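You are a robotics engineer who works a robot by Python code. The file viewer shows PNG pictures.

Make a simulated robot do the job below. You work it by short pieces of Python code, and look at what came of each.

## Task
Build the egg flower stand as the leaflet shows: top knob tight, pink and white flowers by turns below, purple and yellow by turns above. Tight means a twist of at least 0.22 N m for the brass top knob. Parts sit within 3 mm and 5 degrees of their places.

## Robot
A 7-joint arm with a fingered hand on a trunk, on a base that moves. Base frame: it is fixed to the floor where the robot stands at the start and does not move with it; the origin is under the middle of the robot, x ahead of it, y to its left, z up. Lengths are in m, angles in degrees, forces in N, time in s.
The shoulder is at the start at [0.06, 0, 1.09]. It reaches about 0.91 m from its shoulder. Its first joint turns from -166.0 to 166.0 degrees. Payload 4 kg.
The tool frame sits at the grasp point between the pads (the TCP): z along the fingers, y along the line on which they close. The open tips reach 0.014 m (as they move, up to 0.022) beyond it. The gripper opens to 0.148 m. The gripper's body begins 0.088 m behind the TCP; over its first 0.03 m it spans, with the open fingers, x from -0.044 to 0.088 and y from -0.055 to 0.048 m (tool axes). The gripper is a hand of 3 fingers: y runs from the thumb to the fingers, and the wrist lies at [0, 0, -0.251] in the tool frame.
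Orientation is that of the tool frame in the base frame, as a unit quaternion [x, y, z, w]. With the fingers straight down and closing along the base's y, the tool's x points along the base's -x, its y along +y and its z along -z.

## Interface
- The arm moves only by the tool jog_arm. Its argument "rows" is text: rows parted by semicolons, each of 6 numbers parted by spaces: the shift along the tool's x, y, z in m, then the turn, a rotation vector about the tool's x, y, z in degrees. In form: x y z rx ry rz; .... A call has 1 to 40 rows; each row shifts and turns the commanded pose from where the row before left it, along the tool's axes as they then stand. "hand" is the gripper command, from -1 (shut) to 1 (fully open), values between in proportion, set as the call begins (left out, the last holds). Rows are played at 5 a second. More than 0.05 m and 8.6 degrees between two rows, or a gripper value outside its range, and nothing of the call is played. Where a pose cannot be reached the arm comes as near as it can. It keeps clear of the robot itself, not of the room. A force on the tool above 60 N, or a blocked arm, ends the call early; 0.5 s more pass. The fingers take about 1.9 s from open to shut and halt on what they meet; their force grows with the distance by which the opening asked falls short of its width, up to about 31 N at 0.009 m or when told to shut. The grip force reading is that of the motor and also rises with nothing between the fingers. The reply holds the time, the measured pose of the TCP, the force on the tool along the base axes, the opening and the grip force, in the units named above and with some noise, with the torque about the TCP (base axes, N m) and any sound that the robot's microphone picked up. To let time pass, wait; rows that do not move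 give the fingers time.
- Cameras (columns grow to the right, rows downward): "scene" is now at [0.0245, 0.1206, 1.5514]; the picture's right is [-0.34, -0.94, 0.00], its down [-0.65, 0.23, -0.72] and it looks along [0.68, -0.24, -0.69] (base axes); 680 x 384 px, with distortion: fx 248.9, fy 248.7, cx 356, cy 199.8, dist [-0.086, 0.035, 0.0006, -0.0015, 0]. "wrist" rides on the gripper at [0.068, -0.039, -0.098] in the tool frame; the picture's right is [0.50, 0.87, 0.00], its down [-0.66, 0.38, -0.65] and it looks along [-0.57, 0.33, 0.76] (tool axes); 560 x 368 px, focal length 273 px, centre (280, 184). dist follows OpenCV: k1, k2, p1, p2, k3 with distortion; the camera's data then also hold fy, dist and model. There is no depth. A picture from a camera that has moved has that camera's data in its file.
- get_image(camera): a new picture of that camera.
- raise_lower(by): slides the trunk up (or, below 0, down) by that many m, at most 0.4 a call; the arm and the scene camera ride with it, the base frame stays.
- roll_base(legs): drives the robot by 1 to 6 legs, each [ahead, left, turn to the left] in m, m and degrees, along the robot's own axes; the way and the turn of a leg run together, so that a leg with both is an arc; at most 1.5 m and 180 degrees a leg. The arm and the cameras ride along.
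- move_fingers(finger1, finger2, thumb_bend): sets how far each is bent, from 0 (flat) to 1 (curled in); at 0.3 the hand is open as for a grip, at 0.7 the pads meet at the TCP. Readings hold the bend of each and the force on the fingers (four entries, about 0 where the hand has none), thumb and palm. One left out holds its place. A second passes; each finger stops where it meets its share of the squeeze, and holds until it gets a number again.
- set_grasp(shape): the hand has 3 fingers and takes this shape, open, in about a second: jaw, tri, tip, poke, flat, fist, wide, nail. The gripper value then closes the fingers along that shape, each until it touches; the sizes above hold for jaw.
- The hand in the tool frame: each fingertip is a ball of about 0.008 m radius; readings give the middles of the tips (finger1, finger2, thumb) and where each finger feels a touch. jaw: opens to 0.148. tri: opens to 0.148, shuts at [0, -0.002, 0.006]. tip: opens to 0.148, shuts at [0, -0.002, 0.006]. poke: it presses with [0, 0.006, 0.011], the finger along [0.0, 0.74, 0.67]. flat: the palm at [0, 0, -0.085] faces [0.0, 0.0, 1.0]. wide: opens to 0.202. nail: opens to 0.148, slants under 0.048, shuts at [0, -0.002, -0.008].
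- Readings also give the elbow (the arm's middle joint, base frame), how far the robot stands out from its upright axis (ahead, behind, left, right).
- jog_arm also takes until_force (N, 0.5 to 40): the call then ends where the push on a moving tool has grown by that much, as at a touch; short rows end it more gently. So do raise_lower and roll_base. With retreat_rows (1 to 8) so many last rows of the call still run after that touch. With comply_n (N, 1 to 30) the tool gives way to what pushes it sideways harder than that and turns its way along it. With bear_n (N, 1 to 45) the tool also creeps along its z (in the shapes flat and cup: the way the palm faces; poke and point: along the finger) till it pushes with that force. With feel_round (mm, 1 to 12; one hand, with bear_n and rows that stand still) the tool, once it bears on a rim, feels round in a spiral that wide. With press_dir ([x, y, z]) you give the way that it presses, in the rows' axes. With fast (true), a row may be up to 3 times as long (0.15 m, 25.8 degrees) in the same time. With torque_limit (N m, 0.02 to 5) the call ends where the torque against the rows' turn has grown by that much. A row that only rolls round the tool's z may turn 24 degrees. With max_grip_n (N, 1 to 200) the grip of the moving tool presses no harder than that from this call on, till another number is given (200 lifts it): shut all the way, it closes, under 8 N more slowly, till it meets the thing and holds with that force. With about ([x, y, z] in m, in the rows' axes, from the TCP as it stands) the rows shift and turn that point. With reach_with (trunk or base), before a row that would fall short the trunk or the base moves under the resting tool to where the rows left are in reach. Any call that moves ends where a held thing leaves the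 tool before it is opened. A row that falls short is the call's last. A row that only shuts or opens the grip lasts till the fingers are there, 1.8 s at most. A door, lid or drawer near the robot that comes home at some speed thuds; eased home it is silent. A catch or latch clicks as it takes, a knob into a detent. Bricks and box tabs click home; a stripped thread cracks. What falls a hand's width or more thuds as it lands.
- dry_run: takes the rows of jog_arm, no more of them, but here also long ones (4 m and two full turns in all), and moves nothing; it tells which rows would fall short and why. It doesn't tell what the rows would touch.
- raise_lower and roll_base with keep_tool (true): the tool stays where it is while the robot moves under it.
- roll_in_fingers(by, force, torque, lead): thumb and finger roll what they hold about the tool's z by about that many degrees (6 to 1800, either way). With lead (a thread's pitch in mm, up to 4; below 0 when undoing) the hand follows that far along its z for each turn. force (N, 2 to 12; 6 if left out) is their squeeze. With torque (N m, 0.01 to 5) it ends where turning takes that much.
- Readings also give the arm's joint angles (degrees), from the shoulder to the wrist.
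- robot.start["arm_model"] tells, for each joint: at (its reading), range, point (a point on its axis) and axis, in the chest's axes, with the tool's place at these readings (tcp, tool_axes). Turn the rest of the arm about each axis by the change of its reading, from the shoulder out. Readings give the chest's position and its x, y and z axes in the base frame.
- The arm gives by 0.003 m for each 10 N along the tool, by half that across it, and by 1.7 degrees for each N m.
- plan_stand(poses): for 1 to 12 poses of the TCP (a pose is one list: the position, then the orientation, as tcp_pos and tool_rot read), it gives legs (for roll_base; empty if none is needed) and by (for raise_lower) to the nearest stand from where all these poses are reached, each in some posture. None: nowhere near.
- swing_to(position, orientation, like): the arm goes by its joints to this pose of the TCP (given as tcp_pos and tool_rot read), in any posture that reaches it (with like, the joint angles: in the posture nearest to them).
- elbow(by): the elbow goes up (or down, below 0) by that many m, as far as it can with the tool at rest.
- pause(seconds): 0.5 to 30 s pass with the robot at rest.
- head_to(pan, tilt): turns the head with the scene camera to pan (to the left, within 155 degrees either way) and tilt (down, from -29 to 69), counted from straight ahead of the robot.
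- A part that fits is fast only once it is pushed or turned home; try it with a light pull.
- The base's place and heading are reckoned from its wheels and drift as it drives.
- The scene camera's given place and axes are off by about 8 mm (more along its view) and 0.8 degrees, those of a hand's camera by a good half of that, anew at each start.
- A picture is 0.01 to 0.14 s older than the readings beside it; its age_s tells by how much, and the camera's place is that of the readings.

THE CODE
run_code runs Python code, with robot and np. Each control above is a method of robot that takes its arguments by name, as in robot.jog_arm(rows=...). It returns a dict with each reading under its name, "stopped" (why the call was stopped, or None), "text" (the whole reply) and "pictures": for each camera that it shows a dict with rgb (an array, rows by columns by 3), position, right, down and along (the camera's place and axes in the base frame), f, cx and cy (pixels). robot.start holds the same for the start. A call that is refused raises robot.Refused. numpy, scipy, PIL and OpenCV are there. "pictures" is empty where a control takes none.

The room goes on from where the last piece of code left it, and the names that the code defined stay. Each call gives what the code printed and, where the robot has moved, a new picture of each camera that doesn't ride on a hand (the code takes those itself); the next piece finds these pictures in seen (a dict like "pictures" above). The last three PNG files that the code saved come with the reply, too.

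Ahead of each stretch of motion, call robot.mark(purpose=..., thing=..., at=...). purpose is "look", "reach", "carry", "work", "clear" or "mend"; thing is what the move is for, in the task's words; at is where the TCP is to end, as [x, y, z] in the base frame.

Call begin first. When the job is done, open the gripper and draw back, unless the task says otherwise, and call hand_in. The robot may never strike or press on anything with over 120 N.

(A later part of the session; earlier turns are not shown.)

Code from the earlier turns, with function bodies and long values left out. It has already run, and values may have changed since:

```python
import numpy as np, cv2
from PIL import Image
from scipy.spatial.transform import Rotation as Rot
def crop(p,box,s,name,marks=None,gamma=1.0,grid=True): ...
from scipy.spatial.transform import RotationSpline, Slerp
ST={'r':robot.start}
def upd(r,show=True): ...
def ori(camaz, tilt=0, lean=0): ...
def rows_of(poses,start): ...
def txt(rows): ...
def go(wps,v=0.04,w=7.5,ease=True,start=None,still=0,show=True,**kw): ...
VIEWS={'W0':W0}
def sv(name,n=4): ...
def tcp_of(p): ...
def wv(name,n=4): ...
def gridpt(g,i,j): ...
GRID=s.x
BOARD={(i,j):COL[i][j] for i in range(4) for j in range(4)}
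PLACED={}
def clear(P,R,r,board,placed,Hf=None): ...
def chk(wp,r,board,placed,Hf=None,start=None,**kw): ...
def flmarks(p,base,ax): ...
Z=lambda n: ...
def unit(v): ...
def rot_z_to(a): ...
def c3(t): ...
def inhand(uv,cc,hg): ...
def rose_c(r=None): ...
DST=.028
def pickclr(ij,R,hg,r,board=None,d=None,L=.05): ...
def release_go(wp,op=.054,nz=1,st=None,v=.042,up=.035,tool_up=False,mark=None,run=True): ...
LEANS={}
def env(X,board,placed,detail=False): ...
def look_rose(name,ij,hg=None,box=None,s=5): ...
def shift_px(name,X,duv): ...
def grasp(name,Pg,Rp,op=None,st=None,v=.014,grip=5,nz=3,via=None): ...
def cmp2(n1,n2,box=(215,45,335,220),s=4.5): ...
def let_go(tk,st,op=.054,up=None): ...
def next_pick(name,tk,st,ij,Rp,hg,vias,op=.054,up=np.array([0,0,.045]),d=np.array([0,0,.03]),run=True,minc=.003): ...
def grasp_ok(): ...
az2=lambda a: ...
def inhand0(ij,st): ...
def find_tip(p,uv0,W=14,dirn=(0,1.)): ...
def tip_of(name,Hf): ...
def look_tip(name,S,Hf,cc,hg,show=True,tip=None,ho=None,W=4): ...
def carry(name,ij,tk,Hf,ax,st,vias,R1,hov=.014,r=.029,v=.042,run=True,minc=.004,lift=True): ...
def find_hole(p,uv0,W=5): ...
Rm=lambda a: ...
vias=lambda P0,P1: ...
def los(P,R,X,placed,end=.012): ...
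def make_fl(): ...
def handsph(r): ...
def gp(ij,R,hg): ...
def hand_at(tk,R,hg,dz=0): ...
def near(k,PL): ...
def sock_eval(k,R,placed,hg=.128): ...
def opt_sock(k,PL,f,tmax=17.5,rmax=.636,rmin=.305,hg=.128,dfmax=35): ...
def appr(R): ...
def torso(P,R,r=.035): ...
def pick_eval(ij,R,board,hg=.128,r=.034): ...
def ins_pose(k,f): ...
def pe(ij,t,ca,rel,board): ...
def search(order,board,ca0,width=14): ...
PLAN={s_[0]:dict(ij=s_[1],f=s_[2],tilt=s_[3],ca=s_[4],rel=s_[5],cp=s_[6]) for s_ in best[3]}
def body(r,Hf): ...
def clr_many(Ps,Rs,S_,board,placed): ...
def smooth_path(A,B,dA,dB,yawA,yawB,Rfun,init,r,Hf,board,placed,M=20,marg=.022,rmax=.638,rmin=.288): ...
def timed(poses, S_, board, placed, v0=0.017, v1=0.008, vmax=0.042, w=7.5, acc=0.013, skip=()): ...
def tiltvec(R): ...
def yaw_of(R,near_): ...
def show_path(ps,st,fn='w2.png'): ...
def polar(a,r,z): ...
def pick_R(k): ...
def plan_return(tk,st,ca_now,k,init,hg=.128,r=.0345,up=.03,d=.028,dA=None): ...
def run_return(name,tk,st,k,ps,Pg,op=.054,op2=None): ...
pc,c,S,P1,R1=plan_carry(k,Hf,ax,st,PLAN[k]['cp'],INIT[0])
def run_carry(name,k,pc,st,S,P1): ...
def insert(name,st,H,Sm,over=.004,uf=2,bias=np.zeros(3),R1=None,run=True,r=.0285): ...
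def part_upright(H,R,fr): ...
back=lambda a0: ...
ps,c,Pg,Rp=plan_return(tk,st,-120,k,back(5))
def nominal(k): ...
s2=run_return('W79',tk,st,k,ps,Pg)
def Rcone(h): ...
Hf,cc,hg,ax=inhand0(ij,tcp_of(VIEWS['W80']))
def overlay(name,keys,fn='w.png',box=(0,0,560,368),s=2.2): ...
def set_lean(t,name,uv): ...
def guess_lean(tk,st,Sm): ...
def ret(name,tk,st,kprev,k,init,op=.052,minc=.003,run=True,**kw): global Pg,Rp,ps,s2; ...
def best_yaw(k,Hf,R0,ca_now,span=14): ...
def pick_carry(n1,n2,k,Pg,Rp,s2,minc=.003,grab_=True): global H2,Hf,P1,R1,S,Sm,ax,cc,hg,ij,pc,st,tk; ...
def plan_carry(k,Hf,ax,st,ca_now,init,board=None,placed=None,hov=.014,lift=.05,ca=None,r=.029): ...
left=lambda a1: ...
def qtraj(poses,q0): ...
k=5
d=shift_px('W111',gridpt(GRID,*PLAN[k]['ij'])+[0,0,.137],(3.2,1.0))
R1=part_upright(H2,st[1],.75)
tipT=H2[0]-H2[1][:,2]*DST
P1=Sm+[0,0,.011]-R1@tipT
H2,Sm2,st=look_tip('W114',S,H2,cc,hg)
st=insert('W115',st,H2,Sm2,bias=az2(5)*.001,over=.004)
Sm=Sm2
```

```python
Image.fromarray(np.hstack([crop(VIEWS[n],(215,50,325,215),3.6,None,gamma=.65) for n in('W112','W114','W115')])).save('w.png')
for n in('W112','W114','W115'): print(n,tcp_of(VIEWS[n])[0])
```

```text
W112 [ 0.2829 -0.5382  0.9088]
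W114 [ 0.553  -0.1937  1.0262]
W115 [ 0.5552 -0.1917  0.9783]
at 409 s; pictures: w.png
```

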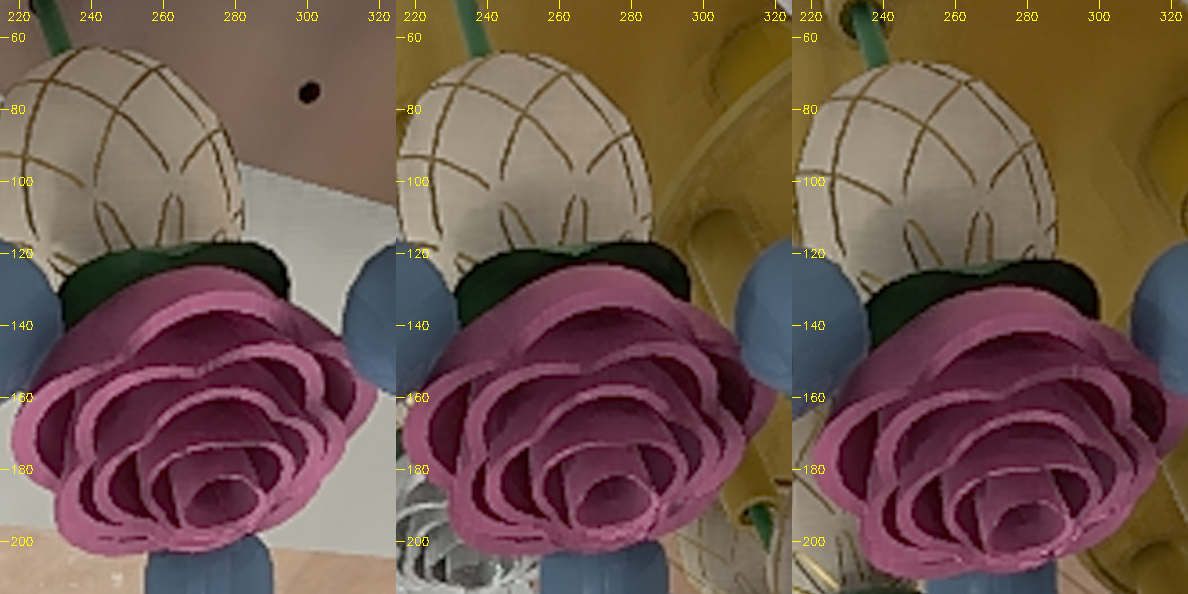

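```python
tk=('L',5);r=let_go(tk,st,.050,appr(st[1])*.03);print(r['text'][:400])
wv('W116')
Image.fromarray(np.hstack([crop(VIEWS[n],(215,40,325,215),3.6,None,gamma=.65) for n in('W114','W115','W116')])).save('w.png')
```

```text
t 410.3 stop None P [0.5563, -0.1922, 0.9781] F [0.5, 0.2, -0.8] T [-0.02, 0.0, -0.03] open 0.0495 grip 0.1 [0.1, 0.0, 0.0, 0.0, 0.0, 0.0] q [13.5, 11.5, -21.9, 137.4, 37.2, 23.7, -75.1]
time: 410.3
tcp_pos: [0.5563, -0.1922, 0.9781]
tool_rot: [0.654, 0.744, 0.098, 0.097]
ft_force: [0.5, 0.2, -0.8]
mean force: [0.01, 0.04, -0.25]
wrist_torque: [-0.02, 0.0, -0.03]
opening: 0.0495
finger_force: 0.1
shape: jaw
bend: [0.57, 0.57, 0.56]
finger forces: [0.1, 0.0, 0.0, 0.0, 0.0, 0.0]
fingertips: [[0.0267, 0.0155, 0.0053], [-0.0288, 0.0154, 0.0056], [0.001, -0.0321, 0.0053]]
joint angles:
at 410 s; pictures: scene, w.png
```

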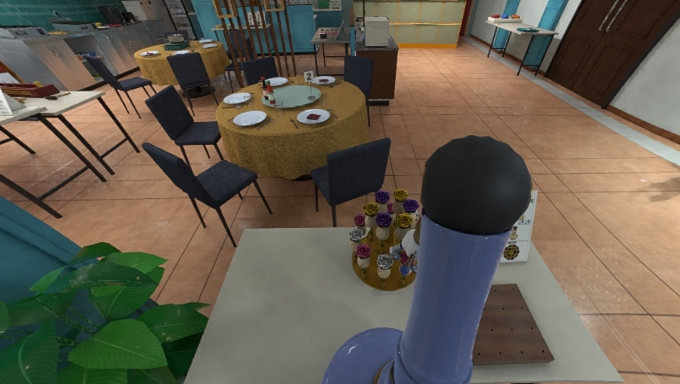

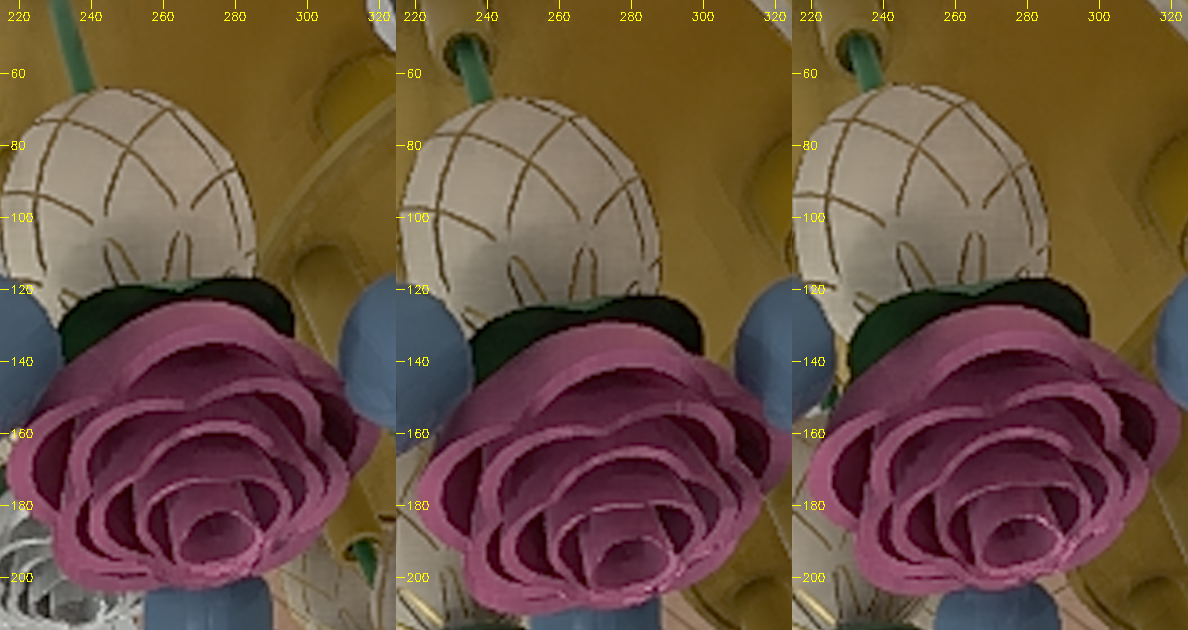

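```python
st=tcp_of(VIEWS['W116']);LEANS[tk]=np.zeros(2)
dA=appr(st[1]);Pe=np.array([.43,-.33,1.15]);Re=ori(5)
Rm_=Slerp([0,1],Rot.from_matrix([st[1],Re]))
wp1=[(st[0]+dA*.035,st[1]),(st[0]+[-.025,-.006,.075],Rm_(.08).as_matrix()),(np.array([.485,-.235,1.10]),Rm_(.35).as_matrix())]
ps1,c=timed([st]+wp1,body(.033,None),{},PLACED,skip=[tk],v1=.03)
ps2,c2=timed([ps1[-1],(Pe,Re)],body(.082,None),{},PLACED)
t=robot.dry_run(rows=txt(rows_of(ps1+ps2,st)))['text'];print(t,c,c2)
if t.startswith('every') and c>.001 and c2>.015:
    robot.mark(purpose='clear',thing='egg flower stand',at=list(map(float,Pe)))
    upd(robot.jog_arm(rows=txt(rows_of(ps1,st))))
    upd(robot.jog_arm(rows=txt(rows_of(ps2,ps1[-1])),hand=1))
    p=wv('W117',6);Image.fromarray((255*(p['img'].clip(0,255)/255)**.7).astype(np.uint8)).resize((1400,920),Image.BICUBIC).save('w.png')
    p=sv('S117',6);crop(p,(335,175,445,300),7,'w2.png',gamma=.75)
```

```text
rows 6 len 0.16 reach 0.308-0.355 least clearance mm: [(('L', 5), np.float64(0.1), 'at 0.08'), (('L', 6), np.float64(2.2), 'at 0.00'), (('L', 4), np.float64(2.4), 'at 0.00'), (('U', 3), np.float64(12.4), 'at 0.08')]
rows 8 len 0.12 reach 0.355-0.436 least clearance mm: [(('U', 3), np.float64(65.2), 'at 0.00'), (('U', 4), np.float64(65.6), 'at 0.00'), (('U', 2), np.float64(83.5), 'at 0.00'), ('torso', np.float64(84.0), 'at 0.51')]
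every row is in reach
fingertips at the last pose, as now bent (base frame): [[0.412, -0.304, 1.144], [0.463, -0.328, 1.144], [0.417, -0.359, 1.145]] 0.002214941471599386 0.06518093810570519
t 412.1 stop None P [0.4844, -0.2354, 1.1001] F [-0.2, -0.2, -0.3] T [0.03, 0.0, 0.02] open 0.0495 grip 0.1 [0.0, 0.1, 0.0, 0.0, 0.1, 0.1] q [13.2, -6.4, -32.0, 127.9, 7.2, 52.5, -77.1]
t 414.2 stop None P [0.4297, -0.3306, 1.1501] F [0.2, -1.0, -0.5] T [0.01, -0.01, -0.02] open 0.1456 grip 0.2 [0.0, 0.0, 0.0, 0.0, 0.1, 0.1] q [18.3, 1.6, -40.3, 110.5, 1.4, 68.5, -124.0]
at 414 s; pictures: scene, w.png, w2.png
```

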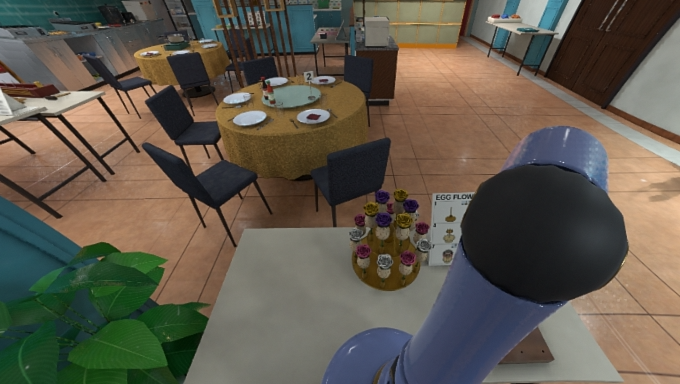

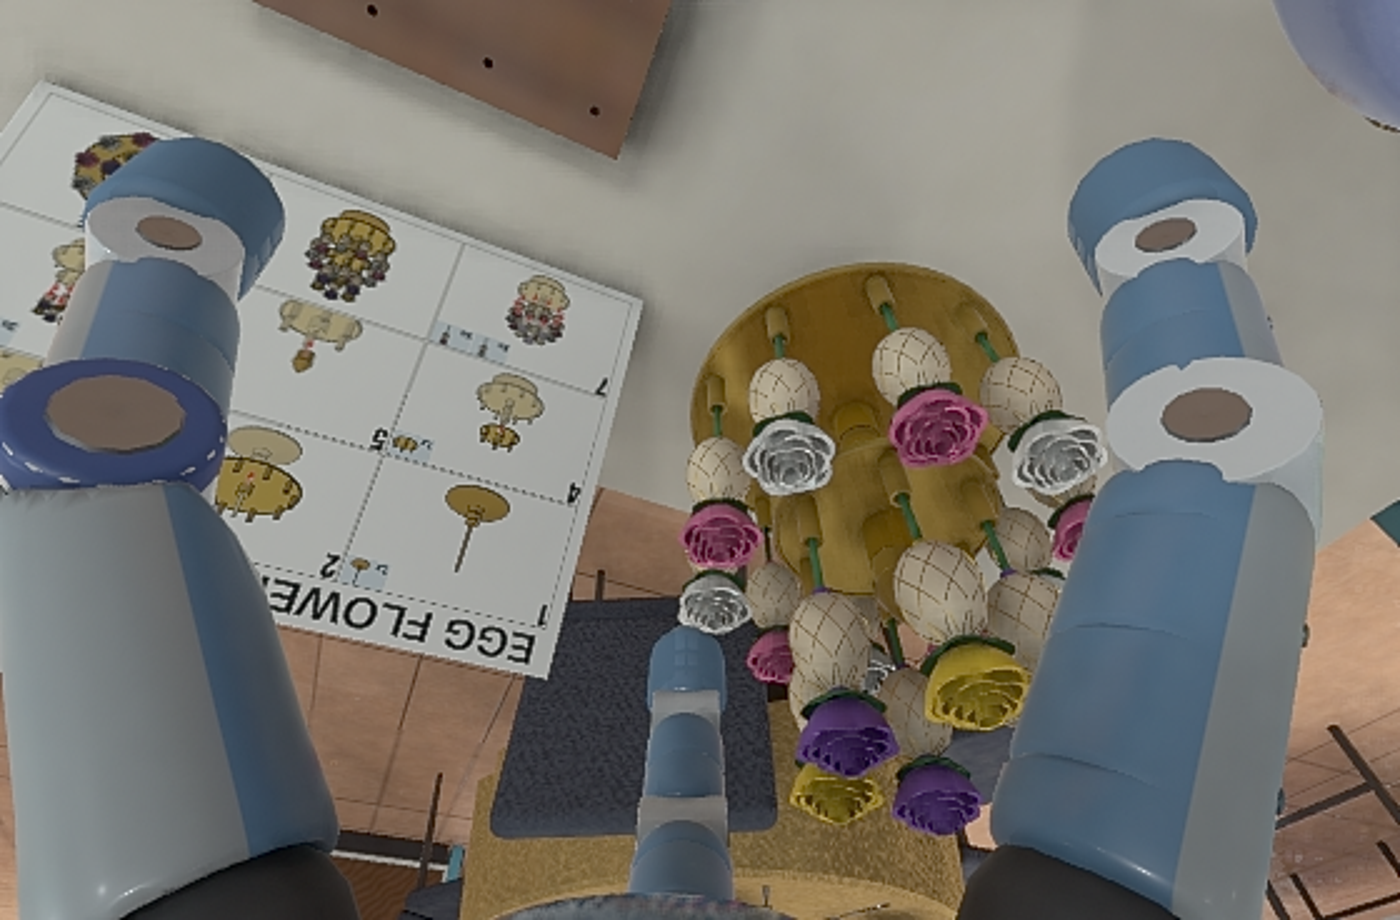

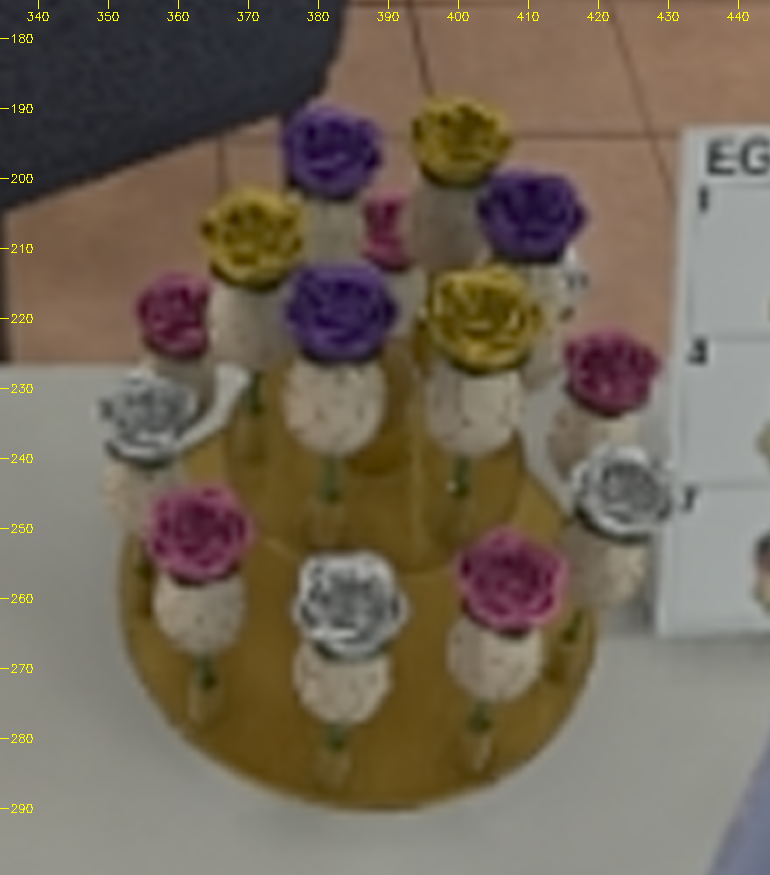

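```python
overlay('W117',list(PLACED),'w.png',box=(260,95,450,345),s=4.6)
print(PLACED,BOARD)
# the side view of the leaflet's last two drawings, for comparison
Image.fromarray(np.rot90(crop(VIEWS['W54'],(440,0,560,200),5,None,gamma=.6,grid=False),1)).save('w2.png')
```

```text
{('U', 5): 'Y', ('U', 0): 'U', ('U', 1): 'Y', ('U', 4): 'U', ('U', 3): 'Y', ('U', 2): 'U', ('L', 0): 'W', ('L', 9): 'P', ('L', 8): 'W', ('L', 7): 'P', ('L', 6): 'W', ('L', 1): 'P', ('L', 2): 'W', ('L', 3): 'P', ('L', 4): 'W', ('L', 5): 'P'} {}
at 414 s; pictures: w.png, w2.png
```

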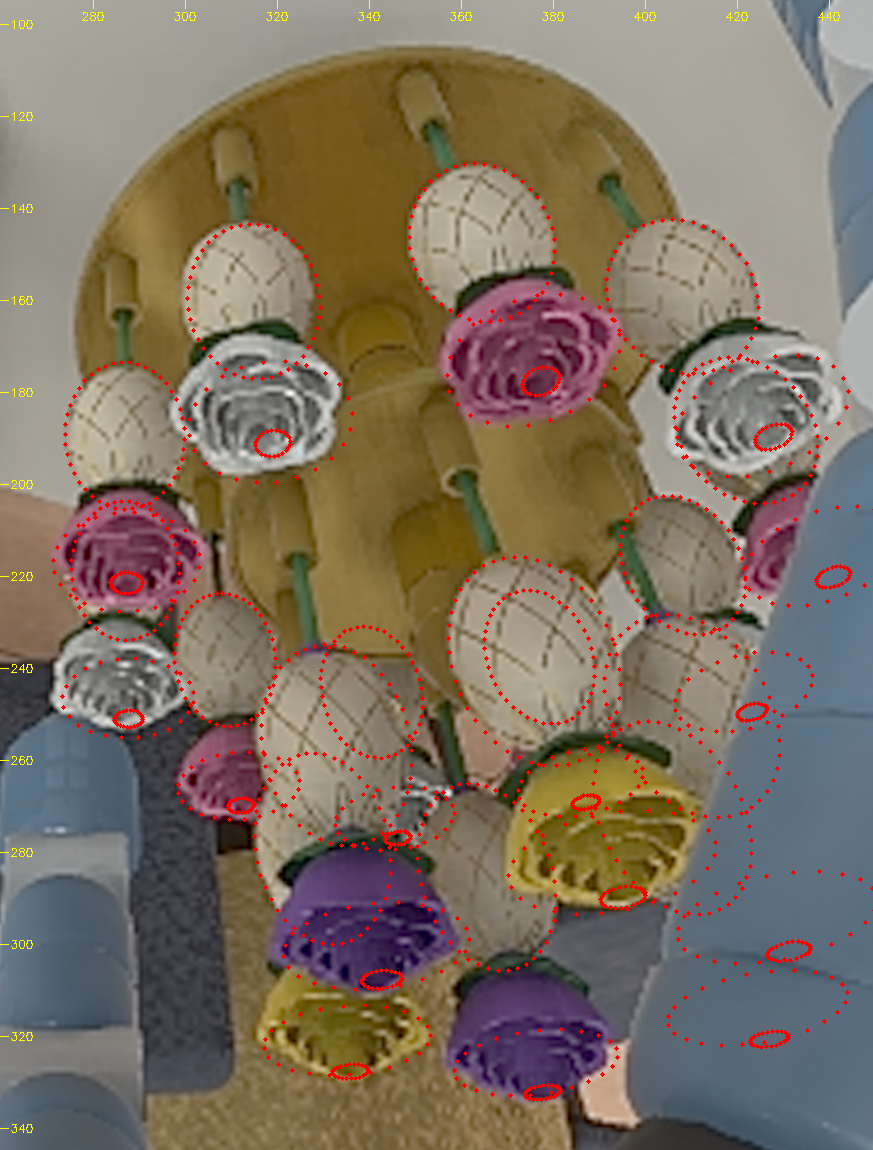

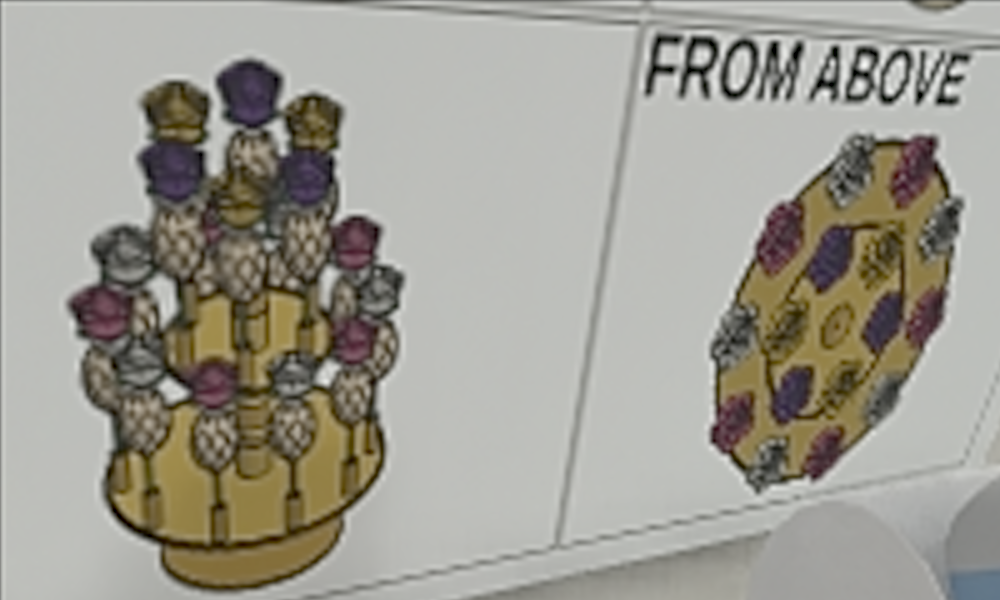

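Request:
hand_in()

```text
Handed in.
```

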